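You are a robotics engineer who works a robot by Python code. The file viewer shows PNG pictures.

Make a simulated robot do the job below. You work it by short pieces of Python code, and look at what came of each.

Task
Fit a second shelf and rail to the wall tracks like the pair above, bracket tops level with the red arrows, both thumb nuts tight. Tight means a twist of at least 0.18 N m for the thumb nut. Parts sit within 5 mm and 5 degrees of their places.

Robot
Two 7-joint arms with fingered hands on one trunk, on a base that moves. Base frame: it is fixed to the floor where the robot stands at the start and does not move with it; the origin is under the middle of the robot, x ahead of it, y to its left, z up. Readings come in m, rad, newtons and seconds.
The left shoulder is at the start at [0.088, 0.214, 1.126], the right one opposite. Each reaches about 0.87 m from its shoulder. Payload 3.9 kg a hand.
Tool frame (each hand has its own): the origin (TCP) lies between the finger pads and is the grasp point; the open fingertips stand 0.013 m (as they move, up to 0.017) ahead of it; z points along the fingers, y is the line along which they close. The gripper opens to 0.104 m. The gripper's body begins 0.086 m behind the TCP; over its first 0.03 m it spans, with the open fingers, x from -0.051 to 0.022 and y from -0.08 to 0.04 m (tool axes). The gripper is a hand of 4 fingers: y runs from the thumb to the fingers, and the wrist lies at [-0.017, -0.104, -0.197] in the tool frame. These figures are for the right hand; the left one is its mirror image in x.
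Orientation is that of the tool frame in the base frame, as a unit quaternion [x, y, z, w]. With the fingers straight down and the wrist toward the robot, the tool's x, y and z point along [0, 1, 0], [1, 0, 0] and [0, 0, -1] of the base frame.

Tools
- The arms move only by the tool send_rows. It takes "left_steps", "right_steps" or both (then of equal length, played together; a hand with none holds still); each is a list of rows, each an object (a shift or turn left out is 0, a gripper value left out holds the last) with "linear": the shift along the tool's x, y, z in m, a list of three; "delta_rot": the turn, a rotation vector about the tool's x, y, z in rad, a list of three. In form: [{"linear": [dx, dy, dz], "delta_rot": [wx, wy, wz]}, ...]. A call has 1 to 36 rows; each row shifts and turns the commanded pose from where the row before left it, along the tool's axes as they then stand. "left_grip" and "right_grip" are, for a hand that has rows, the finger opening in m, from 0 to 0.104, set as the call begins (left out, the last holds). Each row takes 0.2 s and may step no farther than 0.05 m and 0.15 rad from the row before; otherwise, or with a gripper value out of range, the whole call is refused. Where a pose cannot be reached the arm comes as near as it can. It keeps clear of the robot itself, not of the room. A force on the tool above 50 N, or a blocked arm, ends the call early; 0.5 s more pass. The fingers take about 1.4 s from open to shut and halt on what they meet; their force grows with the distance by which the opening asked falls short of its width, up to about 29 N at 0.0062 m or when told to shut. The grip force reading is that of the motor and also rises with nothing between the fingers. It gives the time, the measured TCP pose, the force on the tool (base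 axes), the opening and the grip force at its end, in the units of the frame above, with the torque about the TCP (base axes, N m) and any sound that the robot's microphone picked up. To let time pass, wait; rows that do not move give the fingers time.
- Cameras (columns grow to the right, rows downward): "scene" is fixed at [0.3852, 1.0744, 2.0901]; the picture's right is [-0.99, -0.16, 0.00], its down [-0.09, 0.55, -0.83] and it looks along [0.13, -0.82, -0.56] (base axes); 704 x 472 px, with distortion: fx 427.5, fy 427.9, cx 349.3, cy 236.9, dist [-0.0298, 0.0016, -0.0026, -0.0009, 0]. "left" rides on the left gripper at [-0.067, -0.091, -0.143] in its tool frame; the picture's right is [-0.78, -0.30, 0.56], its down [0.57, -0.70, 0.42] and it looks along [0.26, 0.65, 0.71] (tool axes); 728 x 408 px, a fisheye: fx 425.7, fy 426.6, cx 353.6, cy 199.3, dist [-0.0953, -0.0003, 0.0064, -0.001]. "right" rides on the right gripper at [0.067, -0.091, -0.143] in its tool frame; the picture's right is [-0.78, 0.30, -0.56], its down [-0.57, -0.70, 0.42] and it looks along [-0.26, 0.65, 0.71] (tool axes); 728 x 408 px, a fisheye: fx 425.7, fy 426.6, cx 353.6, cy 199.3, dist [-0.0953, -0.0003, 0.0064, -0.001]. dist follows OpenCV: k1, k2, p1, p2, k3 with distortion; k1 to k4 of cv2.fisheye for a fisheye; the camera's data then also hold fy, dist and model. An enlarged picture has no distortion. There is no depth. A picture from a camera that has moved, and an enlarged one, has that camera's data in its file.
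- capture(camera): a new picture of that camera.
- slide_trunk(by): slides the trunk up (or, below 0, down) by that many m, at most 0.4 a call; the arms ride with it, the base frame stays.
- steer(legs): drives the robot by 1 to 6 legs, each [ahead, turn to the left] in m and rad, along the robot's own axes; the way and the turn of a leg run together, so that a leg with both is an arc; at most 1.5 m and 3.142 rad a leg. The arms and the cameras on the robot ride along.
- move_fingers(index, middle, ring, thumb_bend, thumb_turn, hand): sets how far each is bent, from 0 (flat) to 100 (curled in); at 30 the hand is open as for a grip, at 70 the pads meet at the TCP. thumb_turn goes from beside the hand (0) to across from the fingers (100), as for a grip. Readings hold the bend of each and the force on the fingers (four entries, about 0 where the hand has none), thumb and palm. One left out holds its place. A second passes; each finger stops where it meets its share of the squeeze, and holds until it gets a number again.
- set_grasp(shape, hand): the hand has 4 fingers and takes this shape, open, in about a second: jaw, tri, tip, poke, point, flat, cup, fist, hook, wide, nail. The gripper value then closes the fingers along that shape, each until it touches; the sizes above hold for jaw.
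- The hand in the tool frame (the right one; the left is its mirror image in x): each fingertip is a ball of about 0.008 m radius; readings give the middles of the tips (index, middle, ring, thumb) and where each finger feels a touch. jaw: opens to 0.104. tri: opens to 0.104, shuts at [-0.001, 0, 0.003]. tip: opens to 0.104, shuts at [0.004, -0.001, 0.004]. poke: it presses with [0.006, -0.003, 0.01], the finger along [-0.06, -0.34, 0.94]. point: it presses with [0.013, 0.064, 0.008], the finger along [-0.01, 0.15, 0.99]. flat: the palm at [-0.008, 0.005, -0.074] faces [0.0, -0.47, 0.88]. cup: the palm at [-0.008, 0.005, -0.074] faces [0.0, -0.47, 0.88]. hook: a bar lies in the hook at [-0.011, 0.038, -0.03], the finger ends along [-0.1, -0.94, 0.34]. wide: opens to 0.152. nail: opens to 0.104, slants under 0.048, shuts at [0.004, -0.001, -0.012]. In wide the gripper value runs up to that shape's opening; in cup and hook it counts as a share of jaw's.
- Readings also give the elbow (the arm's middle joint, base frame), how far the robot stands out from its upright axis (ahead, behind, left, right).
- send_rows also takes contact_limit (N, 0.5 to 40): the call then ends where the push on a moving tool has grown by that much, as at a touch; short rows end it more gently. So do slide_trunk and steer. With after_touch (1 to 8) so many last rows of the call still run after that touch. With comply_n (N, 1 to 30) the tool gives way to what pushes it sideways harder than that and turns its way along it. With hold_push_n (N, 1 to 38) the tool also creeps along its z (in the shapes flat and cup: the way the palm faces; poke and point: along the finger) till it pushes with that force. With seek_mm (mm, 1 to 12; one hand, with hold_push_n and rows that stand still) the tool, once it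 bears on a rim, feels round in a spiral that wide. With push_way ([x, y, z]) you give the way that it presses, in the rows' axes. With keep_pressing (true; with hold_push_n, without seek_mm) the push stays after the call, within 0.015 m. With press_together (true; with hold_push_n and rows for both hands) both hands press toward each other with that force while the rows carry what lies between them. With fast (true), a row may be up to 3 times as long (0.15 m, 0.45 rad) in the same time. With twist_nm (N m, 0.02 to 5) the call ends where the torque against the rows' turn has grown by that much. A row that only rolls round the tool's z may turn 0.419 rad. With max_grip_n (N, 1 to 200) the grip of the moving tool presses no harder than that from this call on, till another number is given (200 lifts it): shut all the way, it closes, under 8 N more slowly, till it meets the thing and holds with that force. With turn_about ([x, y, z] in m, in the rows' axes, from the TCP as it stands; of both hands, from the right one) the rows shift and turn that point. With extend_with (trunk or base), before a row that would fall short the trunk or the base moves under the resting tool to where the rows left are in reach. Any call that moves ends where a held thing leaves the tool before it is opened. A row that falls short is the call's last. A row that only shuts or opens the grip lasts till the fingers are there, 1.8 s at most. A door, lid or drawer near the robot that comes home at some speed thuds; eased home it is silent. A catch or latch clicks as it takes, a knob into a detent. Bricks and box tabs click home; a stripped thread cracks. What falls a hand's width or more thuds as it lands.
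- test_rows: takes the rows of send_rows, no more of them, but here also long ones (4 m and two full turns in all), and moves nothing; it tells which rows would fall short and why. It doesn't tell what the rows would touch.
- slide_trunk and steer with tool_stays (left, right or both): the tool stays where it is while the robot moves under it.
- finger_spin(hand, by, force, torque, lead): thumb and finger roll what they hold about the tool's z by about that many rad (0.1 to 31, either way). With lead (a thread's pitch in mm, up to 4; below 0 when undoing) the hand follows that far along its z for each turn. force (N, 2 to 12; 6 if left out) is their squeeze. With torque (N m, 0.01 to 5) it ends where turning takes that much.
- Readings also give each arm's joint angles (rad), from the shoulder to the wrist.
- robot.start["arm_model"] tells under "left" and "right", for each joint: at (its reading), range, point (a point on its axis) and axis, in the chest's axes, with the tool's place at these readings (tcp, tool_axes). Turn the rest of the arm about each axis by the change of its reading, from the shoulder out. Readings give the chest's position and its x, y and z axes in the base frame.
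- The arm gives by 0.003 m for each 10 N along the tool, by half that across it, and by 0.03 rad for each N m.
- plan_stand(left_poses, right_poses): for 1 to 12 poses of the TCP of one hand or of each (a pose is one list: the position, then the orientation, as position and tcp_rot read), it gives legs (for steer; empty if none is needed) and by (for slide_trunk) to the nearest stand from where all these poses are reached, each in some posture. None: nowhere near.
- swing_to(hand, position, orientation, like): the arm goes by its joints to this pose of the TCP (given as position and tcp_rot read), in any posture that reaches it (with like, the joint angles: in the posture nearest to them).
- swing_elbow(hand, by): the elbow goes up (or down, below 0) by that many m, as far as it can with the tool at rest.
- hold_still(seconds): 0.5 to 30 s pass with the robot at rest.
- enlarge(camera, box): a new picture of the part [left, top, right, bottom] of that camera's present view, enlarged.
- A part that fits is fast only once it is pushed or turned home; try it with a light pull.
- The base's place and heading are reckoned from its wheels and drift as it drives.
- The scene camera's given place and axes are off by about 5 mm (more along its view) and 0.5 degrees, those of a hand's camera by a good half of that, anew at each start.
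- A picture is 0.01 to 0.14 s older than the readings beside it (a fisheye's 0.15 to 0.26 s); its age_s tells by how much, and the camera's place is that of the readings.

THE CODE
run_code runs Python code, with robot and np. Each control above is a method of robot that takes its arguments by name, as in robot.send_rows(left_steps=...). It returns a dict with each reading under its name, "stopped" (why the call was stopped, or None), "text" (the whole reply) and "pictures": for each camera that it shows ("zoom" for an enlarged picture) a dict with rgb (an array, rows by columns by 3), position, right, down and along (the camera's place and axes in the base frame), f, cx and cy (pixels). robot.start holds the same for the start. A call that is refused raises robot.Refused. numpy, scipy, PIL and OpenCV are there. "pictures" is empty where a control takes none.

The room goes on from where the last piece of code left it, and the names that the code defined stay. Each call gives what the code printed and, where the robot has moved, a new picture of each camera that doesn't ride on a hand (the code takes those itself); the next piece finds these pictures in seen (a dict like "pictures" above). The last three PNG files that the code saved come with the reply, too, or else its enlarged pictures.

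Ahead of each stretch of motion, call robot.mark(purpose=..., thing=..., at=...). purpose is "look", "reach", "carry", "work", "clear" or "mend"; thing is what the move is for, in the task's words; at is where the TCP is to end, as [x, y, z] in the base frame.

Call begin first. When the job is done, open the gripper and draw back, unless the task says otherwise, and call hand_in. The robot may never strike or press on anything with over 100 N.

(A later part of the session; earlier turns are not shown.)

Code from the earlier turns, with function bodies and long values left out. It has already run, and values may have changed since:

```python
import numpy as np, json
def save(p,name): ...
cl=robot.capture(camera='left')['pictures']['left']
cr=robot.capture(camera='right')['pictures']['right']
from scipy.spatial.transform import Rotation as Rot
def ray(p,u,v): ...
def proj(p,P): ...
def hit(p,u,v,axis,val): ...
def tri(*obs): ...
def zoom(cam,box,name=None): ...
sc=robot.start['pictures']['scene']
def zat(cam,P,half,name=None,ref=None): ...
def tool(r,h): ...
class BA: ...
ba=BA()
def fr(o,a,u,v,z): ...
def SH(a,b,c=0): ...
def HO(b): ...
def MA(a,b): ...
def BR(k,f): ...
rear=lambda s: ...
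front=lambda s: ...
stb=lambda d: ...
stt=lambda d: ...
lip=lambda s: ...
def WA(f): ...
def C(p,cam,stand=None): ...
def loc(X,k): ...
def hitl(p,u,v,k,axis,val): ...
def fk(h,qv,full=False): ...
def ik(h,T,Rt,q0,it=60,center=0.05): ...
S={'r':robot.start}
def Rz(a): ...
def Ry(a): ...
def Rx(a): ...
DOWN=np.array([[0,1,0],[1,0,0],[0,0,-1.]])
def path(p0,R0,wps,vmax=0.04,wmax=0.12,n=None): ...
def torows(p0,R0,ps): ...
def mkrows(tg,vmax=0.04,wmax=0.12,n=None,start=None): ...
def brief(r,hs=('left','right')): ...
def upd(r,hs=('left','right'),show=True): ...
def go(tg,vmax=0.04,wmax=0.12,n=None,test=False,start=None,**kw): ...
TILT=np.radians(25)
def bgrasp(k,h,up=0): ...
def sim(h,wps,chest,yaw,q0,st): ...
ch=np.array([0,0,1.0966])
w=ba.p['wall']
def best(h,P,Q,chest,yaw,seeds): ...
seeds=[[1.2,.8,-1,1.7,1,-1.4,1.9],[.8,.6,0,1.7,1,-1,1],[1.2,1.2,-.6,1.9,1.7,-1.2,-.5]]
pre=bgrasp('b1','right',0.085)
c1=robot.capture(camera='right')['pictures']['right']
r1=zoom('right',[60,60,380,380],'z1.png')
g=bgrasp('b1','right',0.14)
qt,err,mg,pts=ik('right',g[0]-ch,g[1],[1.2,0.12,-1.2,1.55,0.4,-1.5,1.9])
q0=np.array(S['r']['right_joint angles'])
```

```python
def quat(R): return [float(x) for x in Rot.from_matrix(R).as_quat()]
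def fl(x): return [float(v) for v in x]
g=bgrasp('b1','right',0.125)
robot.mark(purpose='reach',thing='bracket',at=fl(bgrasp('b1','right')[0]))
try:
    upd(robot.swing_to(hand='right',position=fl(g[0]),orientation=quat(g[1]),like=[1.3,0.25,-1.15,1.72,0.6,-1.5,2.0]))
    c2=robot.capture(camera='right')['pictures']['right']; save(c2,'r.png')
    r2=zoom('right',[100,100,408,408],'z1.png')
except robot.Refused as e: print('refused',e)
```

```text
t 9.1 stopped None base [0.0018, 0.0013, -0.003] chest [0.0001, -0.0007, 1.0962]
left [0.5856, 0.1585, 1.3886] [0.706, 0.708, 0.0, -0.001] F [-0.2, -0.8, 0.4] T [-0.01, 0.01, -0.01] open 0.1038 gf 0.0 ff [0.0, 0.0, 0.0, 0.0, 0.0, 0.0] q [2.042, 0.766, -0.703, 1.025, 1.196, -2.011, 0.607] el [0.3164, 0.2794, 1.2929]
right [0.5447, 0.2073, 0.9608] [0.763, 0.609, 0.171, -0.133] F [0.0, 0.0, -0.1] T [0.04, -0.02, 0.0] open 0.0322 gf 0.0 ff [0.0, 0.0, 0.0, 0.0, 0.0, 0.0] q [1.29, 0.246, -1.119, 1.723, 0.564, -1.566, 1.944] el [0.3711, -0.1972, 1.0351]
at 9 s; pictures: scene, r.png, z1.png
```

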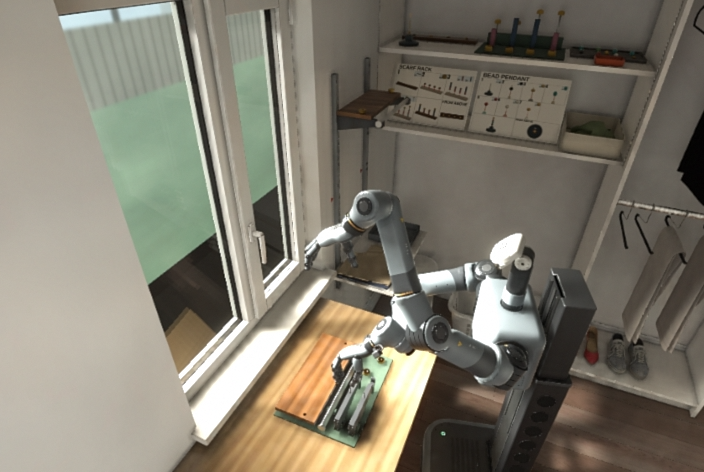

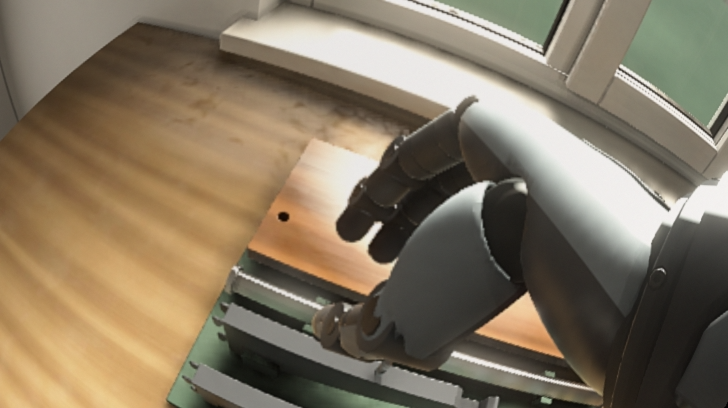

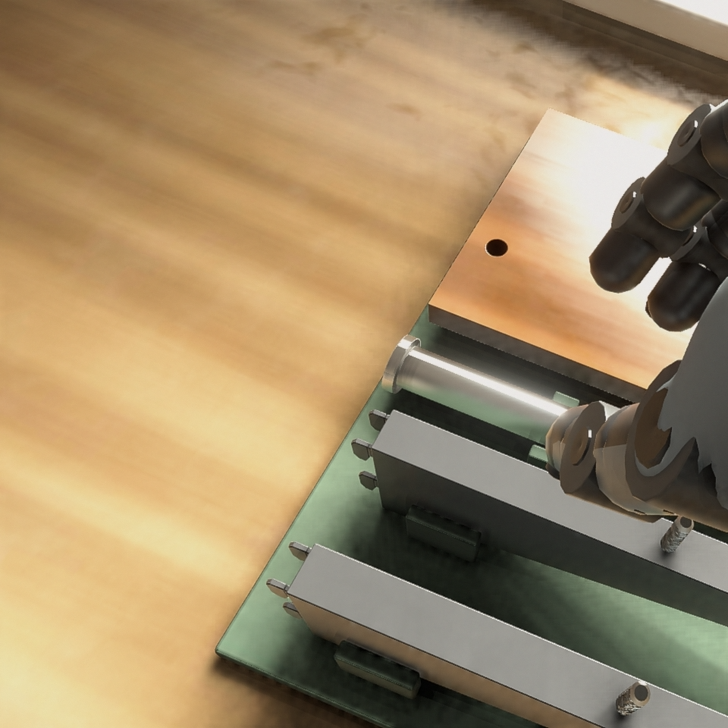

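```python
for f,uv,sg in [(SH(1,1),(549,109),1.5),(SH(-1,1),(428,303),1.5),(HO(1),(496.5,247),1),(MA(-1,1),(216,651),2),
  (BR('b1',rear(1)),(393,410),1.5),(BR('b1',rear(-1)),(371,448),1.5),(BR('b2',rear(1)),(315,544),1.5),(BR('b2',rear(-1)),(287,590),1.5),(BR('b1',stt),(686,523),2),(BR('b2',stt),(642,691),2)]: ba.see(r2,'right',f,uv,sg,name='r2%s'%(uv,))
pr,Rr=tool(S['r'],'right'); tipsR=pr+np.array(S['r']['right_fingertips'])@Rr.T
print(proj(C(r2,'right'),tipsR),r2['f'])
ba.see(r2,'right',lambda P,X=tipsR[0]:X,(616,266),4,'idx'); ba.see(r2,'right',lambda P,X=tipsR[1]:X,(673,305),4,'mid')
ba.solve()
print(bgrasp('b1','right'))
# camera mount as given
Rcam=np.stack([r2['right'],r2['down'],r2['along']],1); print(Rr.T@(r2['position']-pr),Rr.T@Rcam)
Rcam=np.stack([cr['right'],cr['down'],cr['along']],1); p0,R0=tool(robot.start,'right'); print(R0.T@(cr['position']-p0),R0.T@Rcam)
```

```text
[[616.2272 269.4113]
 [674.4476 307.2112]
 [737.0007 346.0731]
 [582.6407 450.5995]] 745.4
cost 36.87610477520846 222
cam_scene [ 0.0062 -0.0011  0.0001  0.0089 -0.009  -0.0027] +- [0.0026 0.0021 0.002  0.0014 0.0019 0.0017]
cam_left [-0.0019  0.0005  0.0016 -0.0011 -0.0035 -0.0049] +- [0.0018 0.0018 0.0018 0.0024 0.0025 0.0021]
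cam_right [-0.003   0.0012 -0.0033  0.0002  0.001  -0.0037] +- [0.0009 0.0008 0.002  0.0023 0.0023 0.0016]
shelf [ 0.6668  0.0818  0.8175 -0.2321] +- [0.0015 0.0009 0.0019 0.0012]
sdim [0.1498 0.3711 0.0146 0.0428 0.3414] +- [0.0005 0.0006 0.0006 0.0004 0.0006]
mat [ 0.5968  0.0984  0.786  -0.2332] +- [0.0015 0.001  0.0022 0.0018]
mdim [0.2999 0.3897] +- [0.001 0.001]
nut1 [ 0.4511 -0.0329  0.8028] +- [0.0014 0.0011 0.0022]
nut2 [0.4981 0.0317 0.8028] +- [0.0014 0.001  0.0022]
b1 [ 0.5614  0.277   0.8508 -0.2355] +- [0.0013 0.0009 0.0019 0.002 ]
b2 [ 0.5127  0.2884  0.8508 -0.2351] +- [0.0013 0.0009 0.0019 0.0018]
bdim [ 0.0154  0.1681  0.1101  0.0251  0.2034 -0.0019] +- [0.0002 0.0004 0.0004 0.0008 0.0004 0.0007]
wall [ 0.7447 -0.637   1.1624 -0.2506] +- [0.0019 0.0016 0.0017 0.0027]
wdim [0.0157 0.0417 0.0119] +- [0.0007 0.0004 0.0002]
[('r1(68, 181)', 'right', array([ 0.8, -3.5])), ('r1(152, 566)', 'right', array([-1.1, -3.7]))]
(array([0.5446, 0.207 , 0.8368]), array([[ 0.2115,  0.9724,  0.0986],
       [ 0.8813, -0.2333,  0.411 ],
       [ 0.4226,  0.    , -0.9063]]))
[ 0.0658 -0.0907 -0.1429] [[-0.7756 -0.5719 -0.2673]
 [ 0.2957 -0.7031  0.6467]
 [-0.5577  0.4226  0.7144]]
[ 0.0653 -0.0899 -0.1426] [[-0.7762 -0.5721 -0.265 ]
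 [ 0.2944 -0.7005  0.65  ]
 [-0.5575  0.4266  0.7122]]
at 9 s; pictures: none, as the robot has not moved
```

```python
def bgrasp(k,h,up=0):
    b=ba.p[k]; R=Rz(b[3])@DOWN@Ry(TILT)
    return fr(b,b[3],0,-0.062 if h=='right' else -0.08,(-0.015 if h=='right' else -0.023)+up),R
def chk(tg,**k):
    rows=mkrows(tg,**k); t=robot.test_rows(**{h+'_steps':rows[h] for h in rows})['text']
    ok='every row is in reach' in t.split('\n')[0] and 'short' not in t
    if not ok: print('TEST:',t)
    return ok
def mv(tg,vmax=0.04,wmax=0.12,n=None,**kw):
    if not chk(tg,vmax=vmax,wmax=wmax,n=n): raise RuntimeError('not in reach')
    return go(tg,vmax,wmax,n,**kw)
g=bgrasp('b1','right')
robot.mark(purpose='reach',thing='bracket',at=fl(g[0]))
r=mv({'right':[bgrasp('b1','right',0.06),g]},vmax=0.022)
c3=robot.capture(camera='right')['pictures']['right']; save(c3,'r.png')
z=zat('scene',g[0]+[0,0,0.03],45,'z1.png',ref=C(sc,'scene'))
```

```text
t 11.1 stopped None base [0.0018, 0.0013, -0.003] chest [-0.0001, 0.0007, 1.0952]
right [0.5451, 0.2169, 0.8351] [0.769, 0.601, 0.17, -0.136] F [0.4, 0.4, 0.8] T [0.02, 0.01, 0.01] open 0.0321 gf 0.1 ff [0.1, 0.1, 0.0, 0.0, 0.6, 0.1] q [1.147, 0.195, -1.319, 1.587, 0.393, -1.374, 2.053] el [0.351, -0.1966, 0.984]
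{'right_touch': [None, None, None, [-0.0007, -0.0442, -0.0195]], "right joints allow a turn about the tool's z of": [1.047, -2.967]}
right err mm [-1.8  0.2 -0.7] rot [ 0.0037  0.0041 -0.0075]
at 11 s; pictures: scene, r.png, z1.png
```

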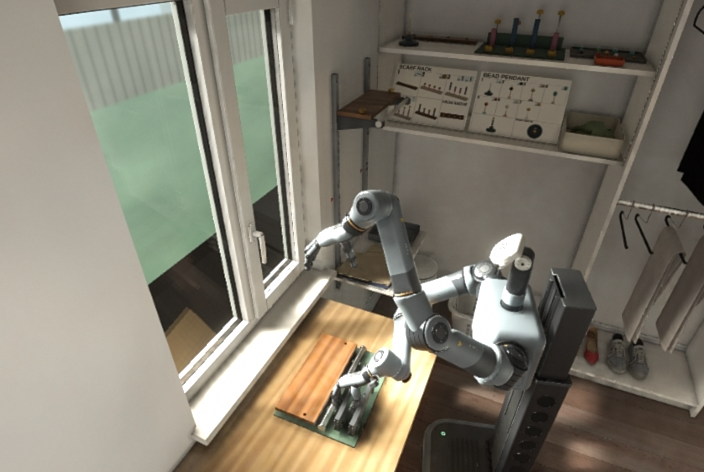

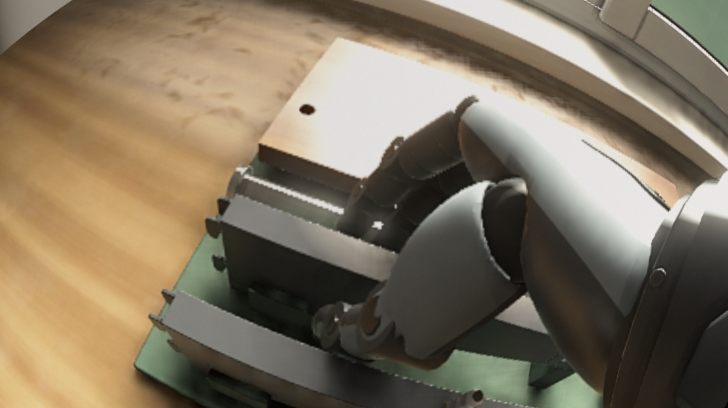

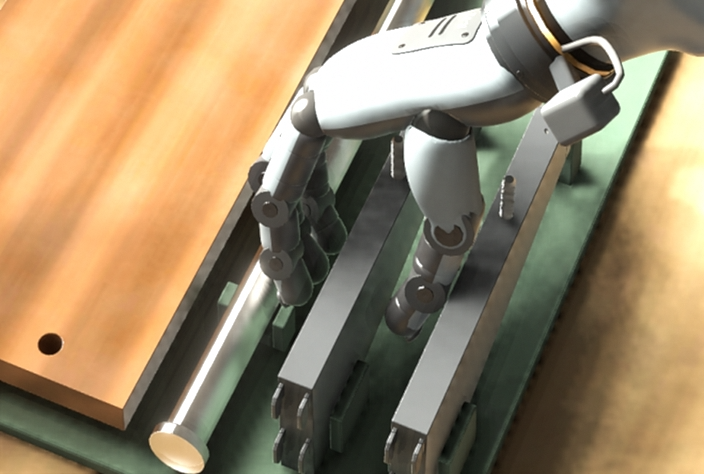

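```python
r3=zoom('right',[130,150,380,400],'z1.png')
robot.mark(purpose='reach',thing='bracket',at=fl(g[0]))
r=go({'right':[(g[0]+[0.0003,0,0],g[1])]},n=5,right_grip=0.0)
print(r['right_fingertips'],r['right_bend'])
r4=zoom('right',[130,150,380,400],'z2.png')
```

```text
t 12.5 stopped None base [0.0018, 0.0013, -0.003] chest [-0.0003, 0.0008, 1.0951]
right [0.5472, 0.2168, 0.8362] [0.767, 0.604, 0.167, -0.136] F [-0.2, 0.6, 0.3] T [-0.01, -0.05, -0.02] open 0.0116 gf 29.1 ff [5.0, 3.8, 1.3, 0.0, 10.4, 0.0] q [1.15, 0.199, -1.316, 1.585, 0.398, -1.365, 2.04] el [0.352, -0.1986, 0.985]
{'right_touch': [[0.0088, 0.0059, 0.0045], [-0.0109, 0.0064, 0.0047], [-0.0304, 0.0047, 0.0001], [0.0002, -0.0103, 0.0029]], "right joints allow a turn about the tool's z of": [1.047, -2.793]}
right err mm [-0.   0.1  0.4] rot [-0.0005  0.0072  0.0004]
[[0.0082, 0.0122, 0.0041], [-0.0105, 0.012, 0.0042], [-0.0302, 0.0122, 0.0004], [-0.0005, -0.0157, 0.0032]] [67.0, 67.0, 67.0, 64.0, 100.0]
at 12 s; pictures: scene, z1.png, z2.png
```

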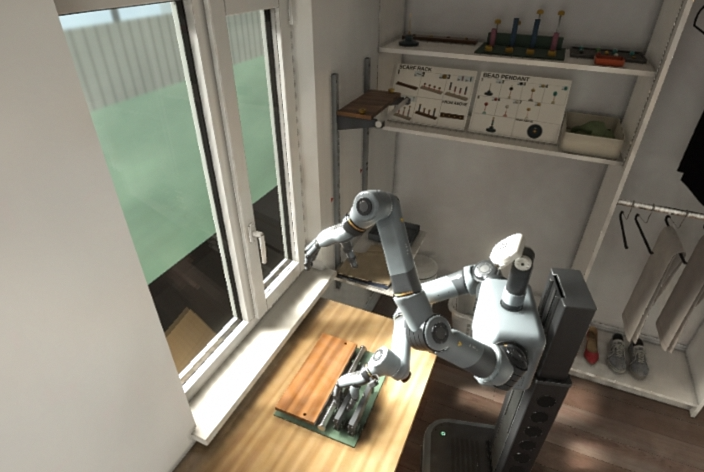

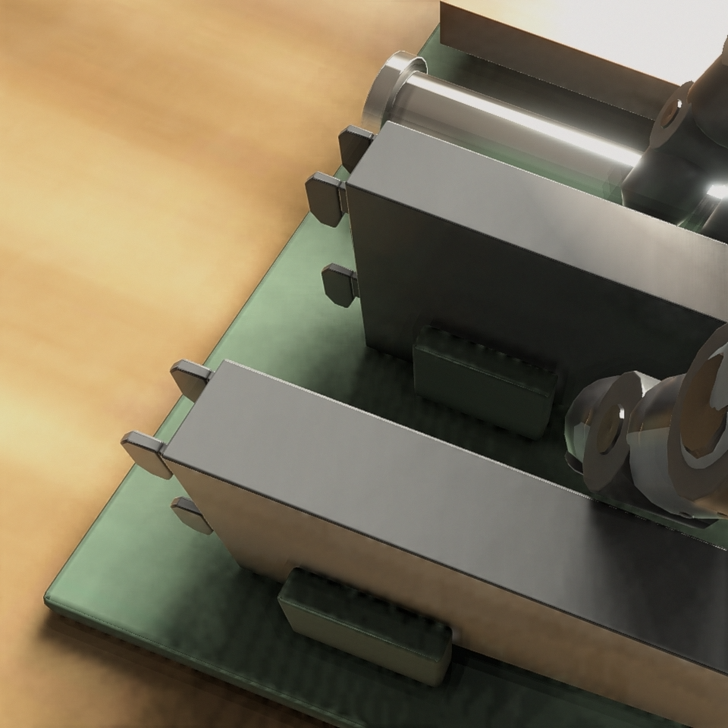

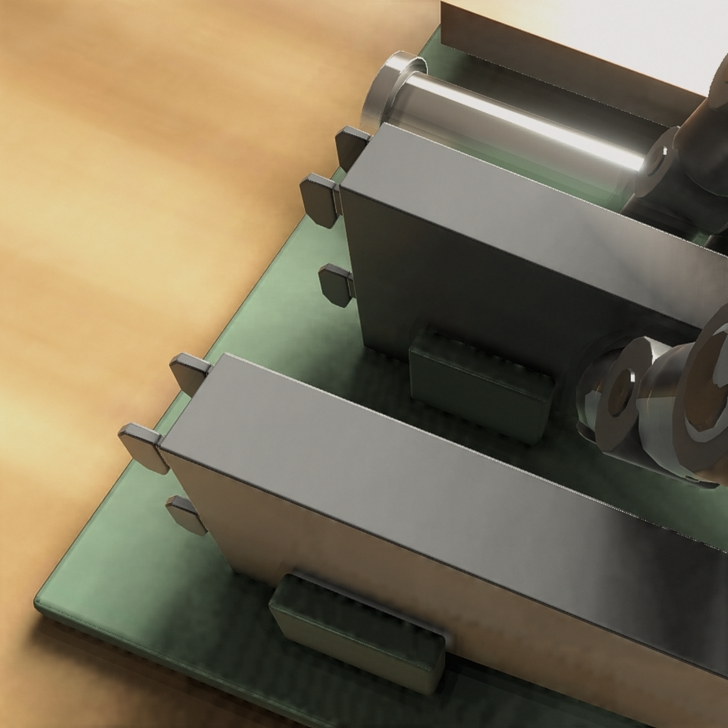

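```python
for p,L in ((r3,[(BR('b1',rear(1)),(387,121)),(BR('b1',rear(-1)),(346,184)),(MA(-1,1),(44,597))]),(r4,[(BR('b2',rear(1)),(225,353)),(BR('b2',rear(-1)),(160,446)),(MA(-1,1),(34,601))])):
    for f,uv in L: ba.see(p,'right',f,uv,2.5,name='r34%s'%(uv,))
ba.solve(False); print(ba.p['cam_right'],ba.p['b1'],ba.p['b2'],ba.p['bdim'],[d for d in ba.res(ba.p,True) if np.abs(d[2]).max()>3])
p,R=tool(S['r'],'right')
Rcar=Rz(-np.pi/2+0.45)@DOWN@Ry(TILT); Rmid=Rz(-0.65)@DOWN@Ry(TILT)
carR=np.array([0.52,-0.15,1.03])
robot.mark(purpose='carry',thing='bracket',at=fl(carR))
r=mv({'right':[(p+[0,0,0.05],R),(p+[0,-0.01,0.11],R),(np.array([0.54,0.05,1.0]),Rmid),(carR,Rcar)]},vmax=0.035)
r5=zoom('right',[130,150,380,400],'z1.png')
```

```text
[-0.0048  0.0008 -0.0033 -0.0012  0.0097 -0.0086] [ 0.562   0.2757  0.8484 -0.2361] [ 0.5134  0.2874  0.8485 -0.2369] [ 0.0155  0.168   0.1101  0.0257  0.2034 -0.0011] [('r1(68, 181)', 'right', array([ 0.1, -5.2])), ('r1(152, 566)', 'right', array([-0.8, -3.2])), ('r1(146, 361)', 'right', array([3.7, 2.2])), ('r34(387, 121)', 'right', array([-2.1, -4.7])), ('r34(346, 184)', 'right', array([-3.5, -5.8])), ('r34(44, 597)', 'right', array([-7. ,  1.6]))]
t 16.4 stopped None base [0.0018, 0.0013, -0.003] chest [0.0001, 0.0007, 1.0947]
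right [0.5192, -0.1511, 1.0312] [0.951, 0.219, 0.212, -0.045] F [-0.3, 0.8, -1.2] T [0.03, -0.04, -0.02] open 0.008 gf 29.3 ff [16.3, 9.2, 3.6, 0.0, 29.0, 0.1] q [1.377, 1.234, -1.077, 2.426, 1.082, -1.941, 2.625] el [0.2833, -0.4304, 1.1546]
{'right_touch': [[0.0082, 0.0068, 0.0049], [-0.0108, 0.0059, 0.0039], [-0.0299, 0.0045, -0.0003], [0.0, -0.0087, 0.0027]], "right joints allow a turn about the tool's z of": [0.349, -5.411]}
right err mm [-0.8 -1.1  1.2] rot [-0.0063 -0.0038  0.0011]
at 16 s; pictures: scene, z1.png
```

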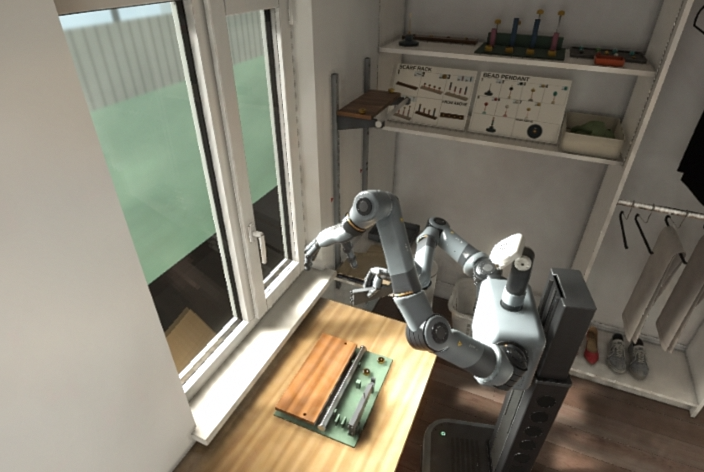

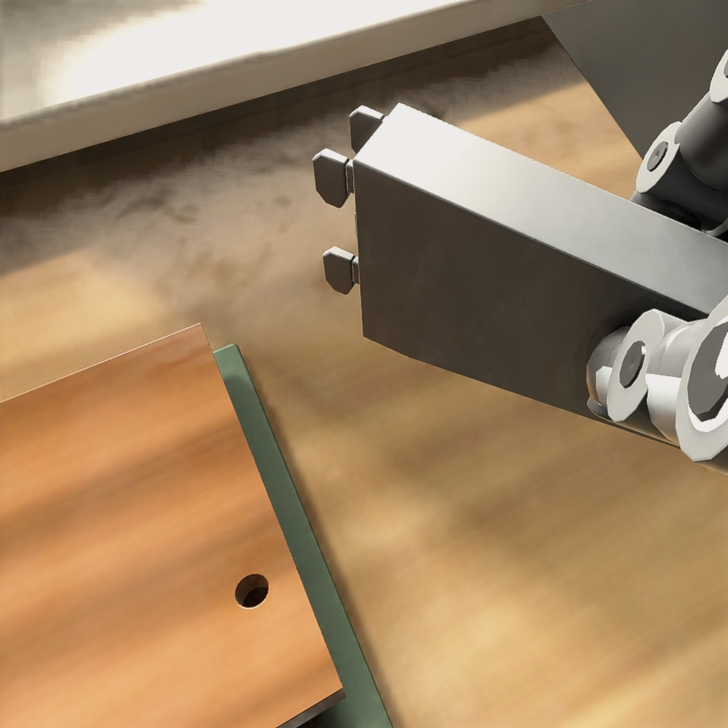

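```python
def _cam(s,p,cam,P=None,stand=None):
    P=P or s.p; d=P['cam_'+cam].copy()
    key='n_%s_%s'%(cam,'_'.join('%.4f'%x for x in p['position']))
    if key in P: d=d+P[key]
    R=np.stack([p['right'],p['down'],p['along']],1).astype(float)
    U,_,Vt=np.linalg.svd(R); R=U@Vt
    pos=np.array(p['position'])+R@d[:3]; R=R@Rot.from_rotvec(d[3:]).as_matrix()
    if stand is not None:
        e=P[stand]; c=np.array([*s.stands[stand],0]); Q=Rz(e[2])
        pos=Q@(pos-c)+c+[e[0],e[1],0]; R=Q@R
    q=dict(p); q.update(position=pos,right=R[:,0],down=R[:,1],along=R[:,2]); return q
BA.cam=_cam
def nuis():
    for p,cam,*_ in ba.obs:
        key='n_%s_%s'%(cam,'_'.join('%.4f'%x for x in p['position']))
        if cam!='scene' and key not in ba.p: ba.add(key,np.zeros(6),[.0005]*3+[.0015]*3)
def solve(keys=()):
    nuis(); ba.solve(False)
    for k in keys: print(k,ba.p[k],'+-',ba.sd[k])
    print([d for d in ba.res(ba.p,True) if np.abs(d[2]).max()>3])
for f,uv,sg in [(SH(1,-1),(201,323),2),(SH(-1,-1),(343,688),2),(HO(-1),(252,591),1.5),(MA(1,-1),(237,343),2)]: ba.see(r5,'right',f,uv,sg,name='r5%s'%(uv,))
solve(['cam_scene','cam_left','cam_right','shelf','sdim','b1','b2','bdim','wall'])
g=bgrasp('b2','left')
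robot.mark(purpose='reach',thing='bracket',at=fl(g[0]))
r=mv({'left':[bgrasp('b2','left',0.10)]},vmax=0.04,left_grip=0.04)
c4=robot.capture(camera='left')['pictures']['left']; save(c4,'l.png')
l3=zoom('left',[330,60,678,408],'z1.png')
```

```text
cam_scene [ 0.003  -0.0018  0.0008  0.0082 -0.006  -0.0041] +- [0.0024 0.0021 0.0026 0.0014 0.0017 0.0017]
cam_left [-0.0014  0.0009  0.0022 -0.0017 -0.0005 -0.0027] +- [0.0018 0.0019 0.0018 0.0027 0.0026 0.0024]
cam_right [-0.0035  0.001  -0.0053 -0.0061  0.0009 -0.0054] +- [0.0008 0.0009 0.0016 0.0022 0.0023 0.0018]
shelf [ 0.6646  0.081   0.8163 -0.2349] +- [0.0012 0.0007 0.0018 0.0015]
sdim [0.1497 0.371  0.0149 0.043  0.3414] +- [0.0005 0.0008 0.0006 0.0003 0.0008]
b1 [ 0.5595  0.2764  0.85   -0.2346] +- [0.001  0.0007 0.0018 0.0023]
b2 [ 0.511   0.2879  0.8501 -0.2355] +- [0.001  0.0007 0.0018 0.0021]
bdim [ 0.0155  0.1679  0.1102  0.0256  0.2033 -0.0014] +- [0.0002 0.0005 0.0004 0.0008 0.0005 0.0007]
wall [ 0.742  -0.6363  1.162  -0.252 ] +- [0.0018 0.0021 0.0019 0.0029]
[('r1(146, 361)', 'right', array([2.9, 3.5])), ('mid', 'right', array([-0.5, -4.2])), ('r34(44, 597)', 'right', array([-2.2,  3.2]))]
t 19.6 stopped None base [0.0018, 0.0013, -0.003] chest [0.0004, -0.0002, 1.099]
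left [0.4911, 0.2103, 0.924] [0.767, 0.604, 0.169, -0.132] F [0.0, -1.4, -0.1] T [0.01, 0.04, -0.03] open 0.0401 gf 0.1 ff [0.0, 0.0, 0.0, 0.0, 0.1, 0.1] q [0.775, 1.347, -0.866, 2.51, 0.654, -1.567, 0.927] el [0.2116, 0.48, 1.0748]
{'right_touch': [[0.0077, 0.0066, 0.0044], [-0.0111, 0.0059, 0.0036], [-0.0307, 0.0044, -0.0019], [0.0001, -0.0082, 0.0032]], "left joints allow a turn about the tool's z of": [4.189, -1.571]}
left err mm [-1.2  0.2 -3.1] rot [-0.0042 -0.0007 -0.0015]
at 20 s; pictures: scene, l.png, z1.png
```

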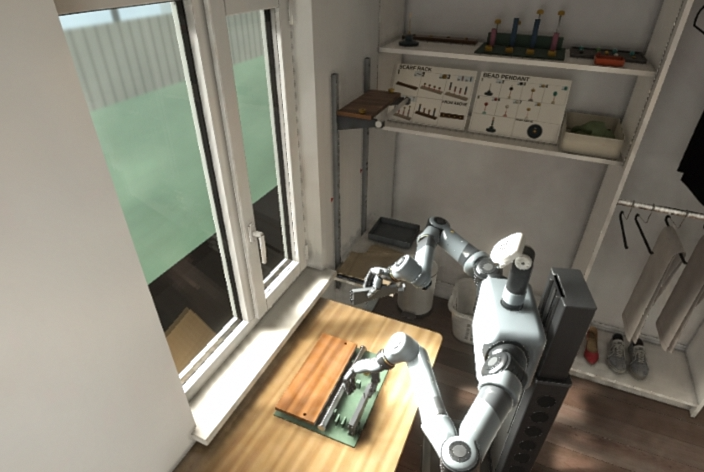

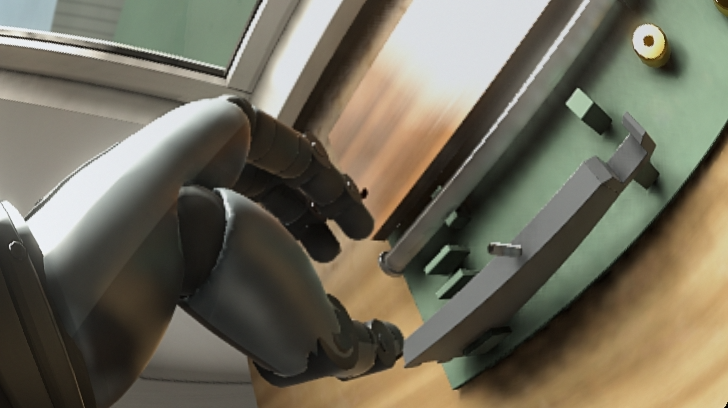

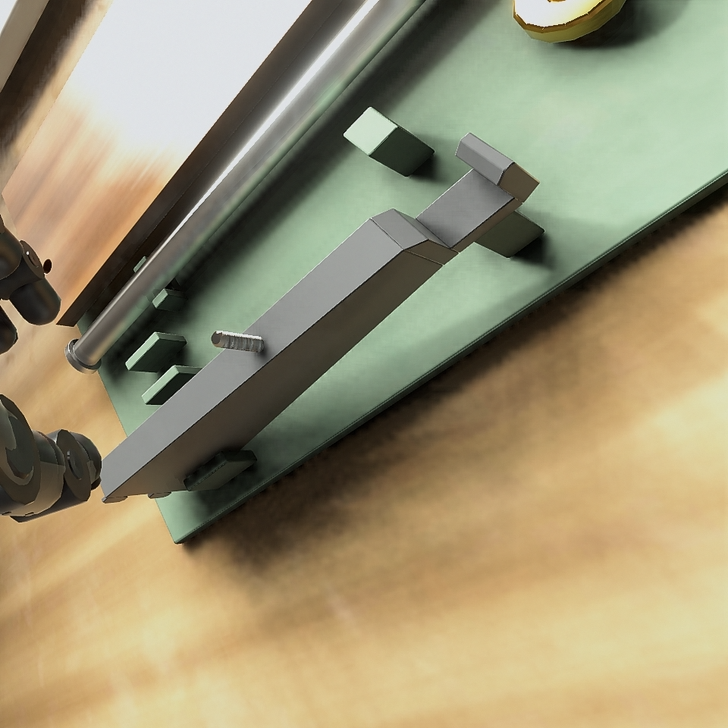

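```python
l4=zoom('left',[300,190,520,408],'z1.png')
l5=zoom('left',[560,10,728,200],'z2.png')
r6=zoom('right',[130,150,380,400],'z3.png')
pl,Rl=tool(S['r'],'left'); tipsL2=pl+np.array(S['r']['left_fingertips'])@Rl.T
print(proj(C(l4,'left'),tipsL2))
for nm,f in (('rear+',rear(1)),('rear-',rear(-1)),('stt',stt),('stb',stb)): print(nm,proj(C(l4,'left'),BR('b2',f)(ba.p)))
for nm,f in (('f+',front(1)),('f-',front(-1)),('lip+',lip(1)),('lip-',lip(-1))): print(nm,proj(C(l5,'left'),BR('b2',f)(ba.p)))
```

```text
[[206.2917  94.2792]
 [108.6037 162.28  ]
 [  6.5374 219.0295]
 [277.1636 439.3726]]
rear+ [[283.429  447.6377]]
rear- [[308.779  513.9253]]
stt [[538.5775 153.1016]]
stb [[637.3525 166.6947]]
f+ [[ 36.2103 554.3753]]
f- [[ 74.2239 588.9041]]
lip+ [[145.6844 453.4727]]
lip- [[195.913  485.4165]]
at 20 s; pictures: z1.png, z2.png, z3.png
```

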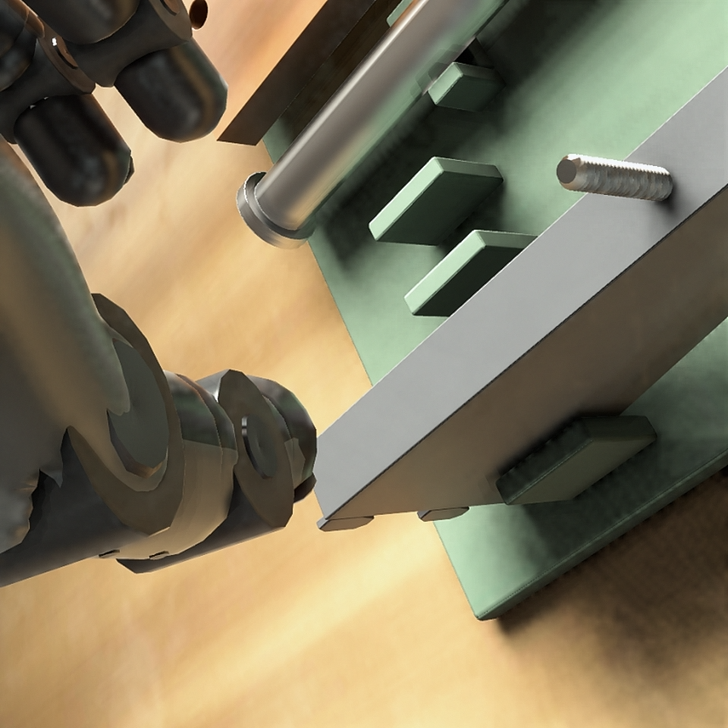

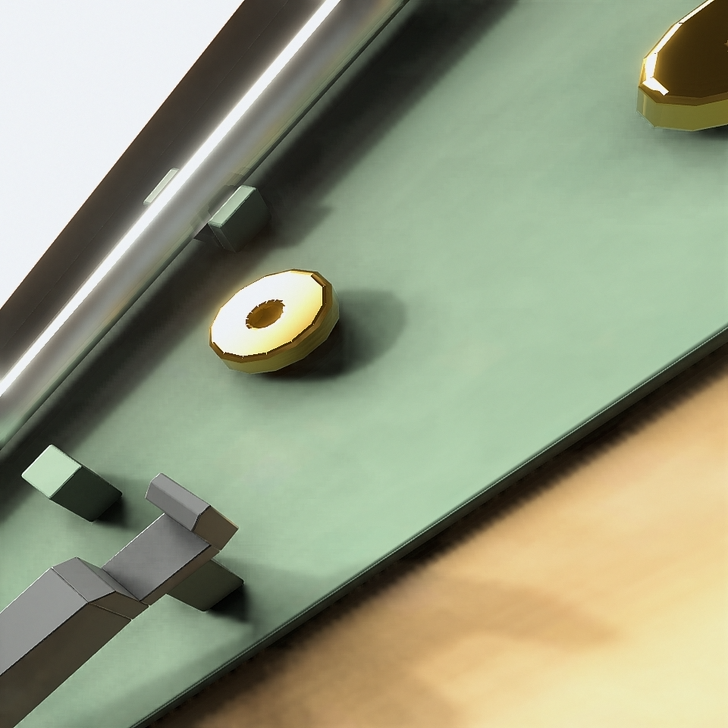

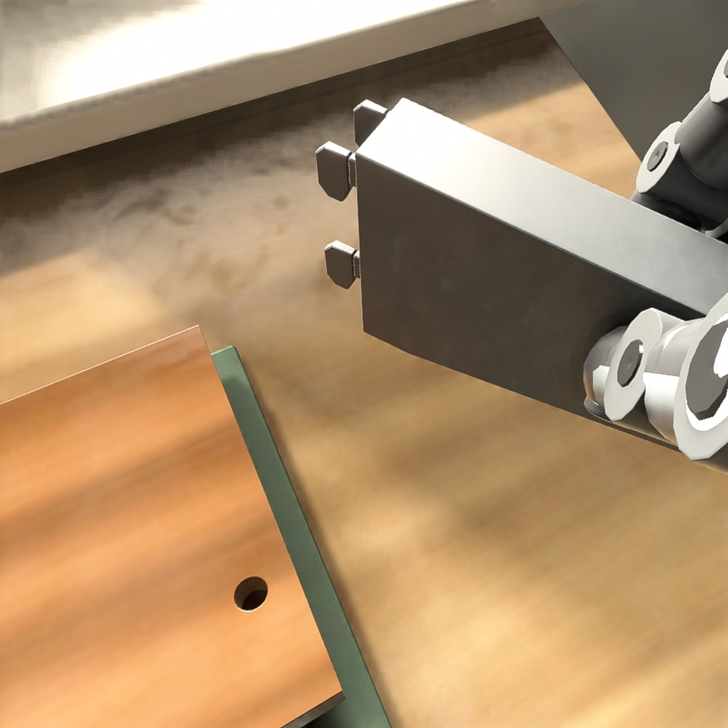

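```python
rr=robot.capture(camera='left'); print(rr.keys()); print(rr['text'])
print({k:v for k,v in rr['pictures']['left'].items() if k!='rgb'})
print({k:v for k,v in c4.items() if k!='rgb'})
print({k:v for k,v in l4.items() if k!='rgb'})
Rcam=np.stack([l4['right'],l4['down'],l4['along']],1); print(Rl.T@(l4['position']-pl),Rl.T@Rcam)
Rcam=np.stack([cl['right'],cl['down'],cl['along']],1); p0,R0=tool(robot.start,'left'); print(R0.T@(cl['position']-p0),R0.T@Rcam)
```

```text
dict_keys(['stopped', 'text', 'taken', 'pictures'])
taken
{'position': array([0.3754, 0.1149, 1.0288]), 'right': array([-0.3973, -0.3892, -0.8311]), 'down': array([-0.5179,  0.8427, -0.1472]), 'along': array([ 0.7577,  0.3719, -0.5364]), 'f': 425.7, 'cx': 353.6, 'cy': 199.3, 'fy': 426.6, 'dist': array([-0.0953, -0.0003,  0.0064, -0.001 ]), 'model': 'fisheye', 'age_s': 0.257}
{'position': array([0.3754, 0.1149, 1.0288]), 'right': array([-0.3973, -0.3892, -0.8311]), 'down': array([-0.5179,  0.8427, -0.1472]), 'along': array([ 0.7577,  0.3719, -0.5364]), 'f': 425.7, 'cx': 353.6, 'cy': 199.3, 'fy': 426.6, 'dist': array([-0.0953, -0.0003,  0.0064, -0.001 ]), 'model': 'fisheye', 'age_s': 0.257}
{'position': array([0.3754, 0.1149, 1.0288]), 'right': array([-0.3973, -0.3892, -0.8311]), 'down': array([-0.5179,  0.8427, -0.1472]), 'along': array([ 0.7577,  0.3719, -0.5364]), 'f': 1174.0, 'cx': 167.5, 'cy': 27.2, 'age_s': 0.257}
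[-0.0649 -0.0899 -0.1455] [[-0.7763  0.5721  0.2645]
 [-0.2962 -0.7015  0.6483]
 [ 0.5565  0.4249  0.7141]]
[-0.0668 -0.0911 -0.145 ] [[-0.7764  0.5727  0.263 ]
 [-0.2969 -0.7005  0.6489]
 [ 0.5559  0.4257  0.714 ]]
at 20 s; pictures: none, as the robot has not moved
```

```python
upd(robot.hold_still(seconds=0.5))
l6=zoom('left',[300,190,520,408],'z1.png')
l7=zoom('left',[560,10,728,200],'z2.png')
r7=zoom('right',[130,150,380,400],'z3.png')
pl,Rl=tool(S['r'],'left'); tipsL2=pl+np.array(S['r']['left_fingertips'])@Rl.T
print(proj(C(l6,'left'),tipsL2))
for nm,f in (('rear+',rear(1)),('rear-',rear(-1)),('stt',stt),('stb',stb)): print(nm,proj(C(l6,'left'),BR('b2',f)(ba.p)))
Rcam=np.stack([l6['right'],l6['down'],l6['along']],1); print(l6['position'],Rl.T@(l6['position']-pl),Rl.T@Rcam)
```

```text
t 20.1 stopped None base [0.0018, 0.0013, -0.003] chest [0.0005, -0.0001, 1.099]
left [0.4912, 0.2104, 0.9237] [0.767, 0.605, 0.169, -0.132] F [0.7, -0.1, 0.5] T [0.02, 0.04, 0.01] open 0.0401 gf 0.1 ff [0.0, 0.0, 0.1, 0.1, 0.0, 0.0] q [0.777, 1.347, -0.867, 2.51, 0.654, -1.567, 0.927] el [0.2116, 0.48, 1.0748]
right [0.5187, -0.1498, 1.0326] [0.951, 0.22, 0.214, -0.046] F [0.6, 0.6, -1.7] T [0.02, 0.0, -0.02] open 0.0073 gf 29.1 ff [15.8, 9.9, 3.4, 0.0, 28.9, 0.1] q [1.37, 1.236, -1.082, 2.429, 1.072, -1.932, 2.627] el [0.2828, -0.4346, 1.157]
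{'left_mean force': [-0.18, 0.08, 0.42], 'right_mean force': [-0.01, -0.09, -1.69], 'right_touch': [[0.0073, 0.0071, 0.0032], [-0.0117, 0.0068, 0.0038], [-0.0299, 0.0048, -0.0011], [-0.0007, -0.0089, 0.0031]]}
[[205.7698  94.6262]
 [108.1704 162.7857]
 [  6.1611 219.7065]
 [277.1626 439.628 ]]
rear+ [[282.5516 447.7129]]
rear- [[307.9154 514.075 ]]
stt [[537.7622 153.0024]]
stb [[636.6964 166.5457]]
[0.3756 0.1149 1.0285] [-0.0648 -0.0899 -0.1455] [[-0.7756  0.5734  0.2638]
 [-0.2975 -0.7007  0.6485]
 [ 0.5566  0.4245  0.7141]]
at 20 s; pictures: scene, z1.png, z2.png, z3.png
```

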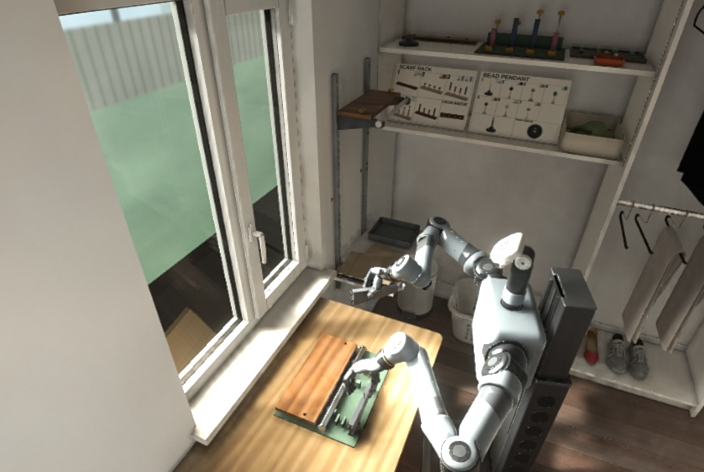

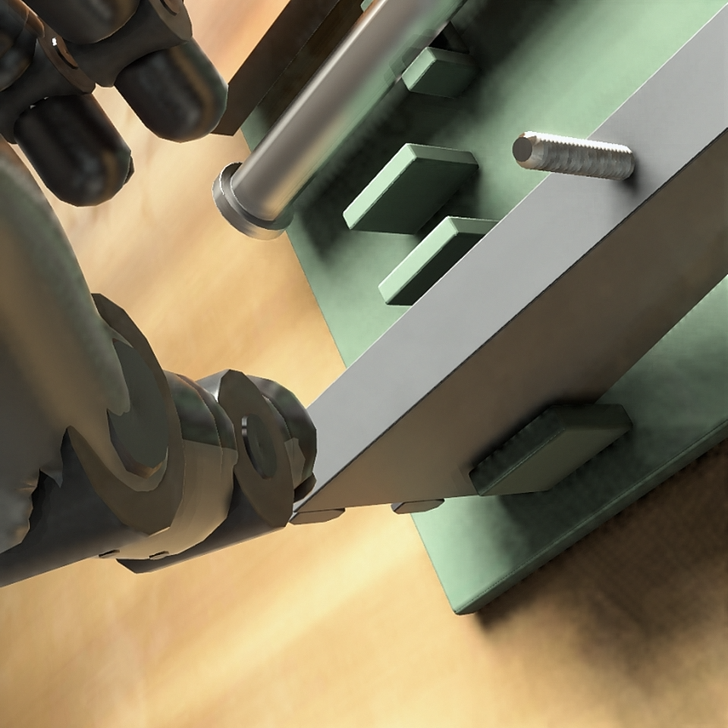

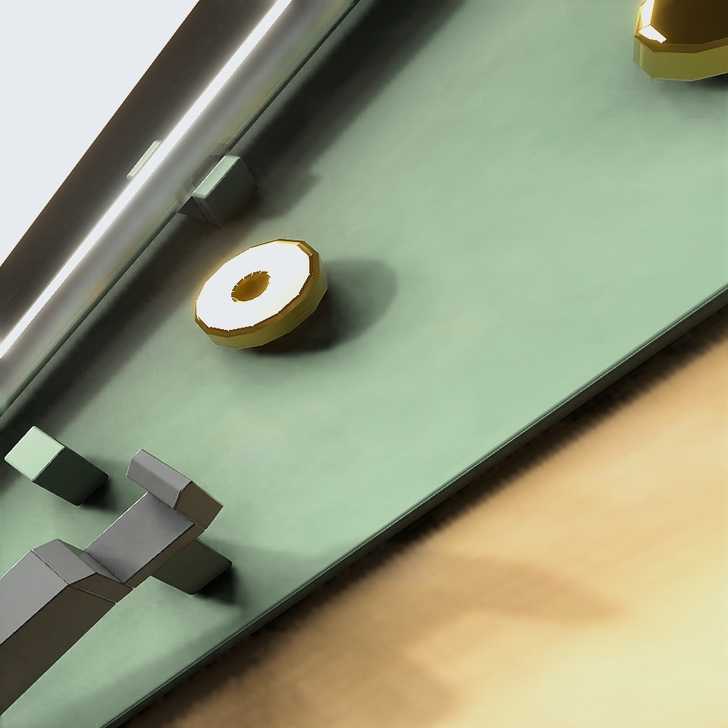

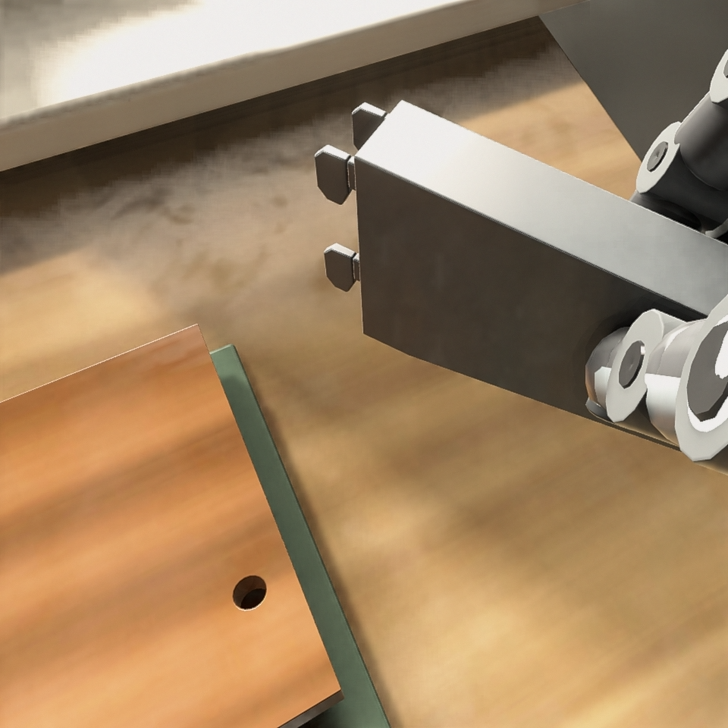

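```python
def nkey(p,cam): return 'n_%s_%s'%(cam,'_'.join('%.4f'%x for x in p['position']))
for p_ in (r1,r2,r3,r5): ba.prior[nkey(p_,'right')]=(np.zeros(6),np.array([.002]*3+[.003]*3))
for f,uv,sg in [(SH(1,-1),(197,324),2),(SH(-1,-1),(340,691),2),(HO(-1),(249.5,592.5),1.5),(MA(1,-1),(233,345),2)]: ba.see(r7,'right',f,uv,sg,name='r7%s'%(uv,))
for p_,f,uv,sg in [(l6,BR('b2',stt),(522,150),2),(l6,BR('b2',stb),(623,162),3),(l6,BR('b2',rear(-1)),(298,509),3),(l6,MA(-1,1),(458,613),2),
  (l7,BR('b2',front(1)),(33,550),2),(l7,BR('b2',front(-1)),(70,584),2),(l7,BR('b2',lip(1)),(141,450),2),(l7,BR('b2',lip(-1)),(192,481),2),(l7,'nut2',(251,286),2),
  (l6,lambda P,X=tipsL2[0]:X,(184,97),8),(l6,lambda P,X=tipsL2[1]:X,(88,163),8)]: ba.see(p_,'left',f,uv,sg,name='l67%s'%(uv,))
solve(['cam_scene','cam_left','cam_right','shelf','sdim','b1','b2','bdim','wall','nut1','nut2'])
print(ba.p[nkey(l6,'left')])
print(bgrasp('b2','left'))
```

```text
cam_scene [ 0.0038 -0.0014  0.0046  0.008  -0.0072 -0.0036] +- [0.0025 0.0021 0.0023 0.0014 0.0017 0.0016]
cam_left [ 0.0011  0.      0.0047 -0.0032 -0.0013 -0.0026] +- [0.001  0.0009 0.0012 0.0021 0.0022 0.0019]
cam_right [-0.0024  0.0012 -0.0039 -0.005  -0.0015 -0.0056] +- [0.0008 0.0009 0.0013 0.0022 0.0024 0.0021]
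shelf [ 0.6655  0.0807  0.8163 -0.2345] +- [0.0009 0.0007 0.0013 0.0016]
sdim [0.1494 0.3698 0.0149 0.0429 0.3404] +- [0.0004 0.0006 0.0006 0.0003 0.0006]
b1 [ 0.5607  0.2753  0.8497 -0.2341] +- [0.0009 0.0006 0.0012 0.0024]
b2 [ 0.5122  0.2868  0.8497 -0.2349] +- [0.0008 0.0006 0.0012 0.0021]
bdim [ 0.0154  0.1677  0.1097  0.0258  0.2028 -0.0018] +- [0.0002 0.0004 0.0004 0.0005 0.0005 0.0006]
wall [ 0.7431 -0.6362  1.1608 -0.2518] +- [0.0018 0.002  0.0017 0.0029]
nut1 [ 0.4505 -0.0334  0.8027] +- [0.0009 0.0009 0.0016]
nut2 [0.4976 0.0307 0.8027] +- [0.0009 0.0008 0.0016]
[('r1(146, 361)', 'right', array([2.2, 3.3])), ('idx', 'right', array([-3.8, -1.9])), ('l67(184, 97)', 'left', array([5.8, 1. ])), ('l67(88, 163)', 'left', array([3.3, 3.9]))]
[ 0.0003  0.0001  0.0002 -0.0005  0.0005 -0.0003]
(array([0.4936, 0.209 , 0.8267]), array([[ 0.2109,  0.9725,  0.0983],
       [ 0.8814, -0.2327,  0.411 ],
       [ 0.4226,  0.    , -0.9063]]))
at 20 s; pictures: none, as the robot has not moved
```

```python
ZERO={'linear':[0,0,0],'delta_rot':[0,0,0]}
def go(tg,vmax=0.04,wmax=0.12,n=None,settle=0,**kw):
    rows=mkrows(tg,vmax,wmax,n); args={h+'_steps':rows[h]+[ZERO]*settle for h in rows}
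    r=upd(robot.send_rows(**args,**kw),tuple(tg))
    for h in tg:
        p,R=tool(r,h); print(h,'err mm',((p-tg[h][-1][0])*1e3).round(1),'rot',Rot.from_matrix(R@tg[h][-1][1].T).as_rotvec().round(4))
    return r
g=bgrasp('b2','left')
robot.mark(purpose='reach',thing='bracket',at=fl(g[0]))
r=mv({'left':[g]},vmax=0.022)
p,R=tool(r,'left')
assert np.linalg.norm(p-g[0])<0.004 and r['stopped'] is None
r=go({'left':[g]},n=2,settle=6,left_grip=0.0)
print(r['left_fingertips'])
c5=robot.capture(camera='left')['pictures']['left']; save(c5,'l.png')
l8=zoom('left',[200,150,458,408],'z1.png')
```

```text
t 21.7 stopped None base [0.0018, 0.0013, -0.003] chest [0.0006, -0.0001, 1.099]
left [0.4942, 0.2074, 0.8305] [0.767, 0.604, 0.17, -0.135] F [-0.1, -0.4, 0.2] T [-0.01, 0.01, -0.03] open 0.0401 gf 0.0 ff [0.1, 0.1, 0.1, 0.1, 0.0, 0.1] q [0.642, 1.234, -1.065, 2.393, 0.333, -1.468, 0.979] el [0.2087, 0.4731, 1.0303]
{'right_touch': [[0.0075, 0.0064, 0.0034], [-0.0111, 0.0058, 0.0039], [-0.0297, 0.0051, -0.001], [0.0002, -0.0091, 0.0029]], "left joints allow a turn about the tool's z of": [4.189, -0.698]}
left err mm [ 0.6 -1.6  3.8] rot [ 0.0016  0.0014 -0.0014]
Traceback (most recent call last):
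  File "code27", line 13, in <module>
    assert np.linalg.norm(p-g[0])<0.004 and r['stopped'] is None
           ^^^^^^^^^^^^^^^^^^^^^^^^^^^^^^^^^^^^^^^^^^^^^^^^^^^^^
AssertionError
at 22 s; pictures: scene
```

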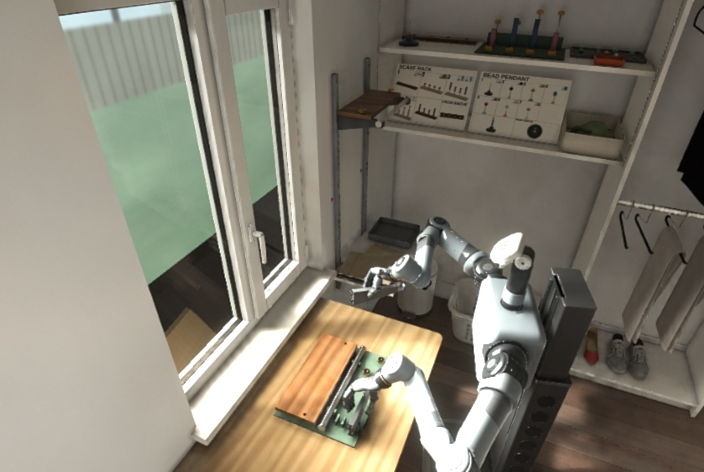

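```python
r=go({'left':[g]},n=2,settle=7,left_grip=0.0)
print(r['left_fingertips'])
c5=robot.capture(camera='left')['pictures']['left']; save(c5,'l.png')
l8=zoom('left',[200,150,458,408],'z1.png')
```

```text
t 23.6 stopped None base [0.0018, 0.0013, -0.003] chest [0.0007, -0.0001, 1.099]
left [0.4947, 0.2092, 0.8252] [0.768, 0.603, 0.171, -0.134] F [1.8, 1.4, 0.3] T [-0.06, -0.01, -0.08] open 0.0067 gf 28.9 ff [18.4, 7.8, 5.3, 0.0, 30.4, 0.1] q [0.632, 1.237, -1.07, 2.389, 0.321, -1.456, 0.981] el [0.2074, 0.4722, 1.0282]
{'left_mean force': [0.58, 0.0, 0.45], 'left_touch': [[-0.0084, 0.0068, 0.0039], [0.0108, 0.0065, 0.0041], [0.0301, 0.0061, 0.0002], [0.0002, -0.0088, 0.0033]], 'right_mean force': [0.07, 0.17, -1.16], 'right_touch': [[0.0082, 0.0071, 0.0044], [-0.0109, 0.0062, 0.0035], [-0.0302, 0.0054, -0.0013], [0.0, -0.0095, 0.0026]], "left joints allow a turn about the tool's z of": [4.189, -0.698]}
left err mm [ 1.1  0.2 -1.5] rot [ 0.0014 -0.0007 -0.0048]
[[-0.0075, 0.0117, 0.0043], [0.0111, 0.0121, 0.0043], [0.0304, 0.0121, 0.001], [0.0002, -0.0146, 0.0031]]
at 24 s; pictures: scene, l.png, z1.png
```

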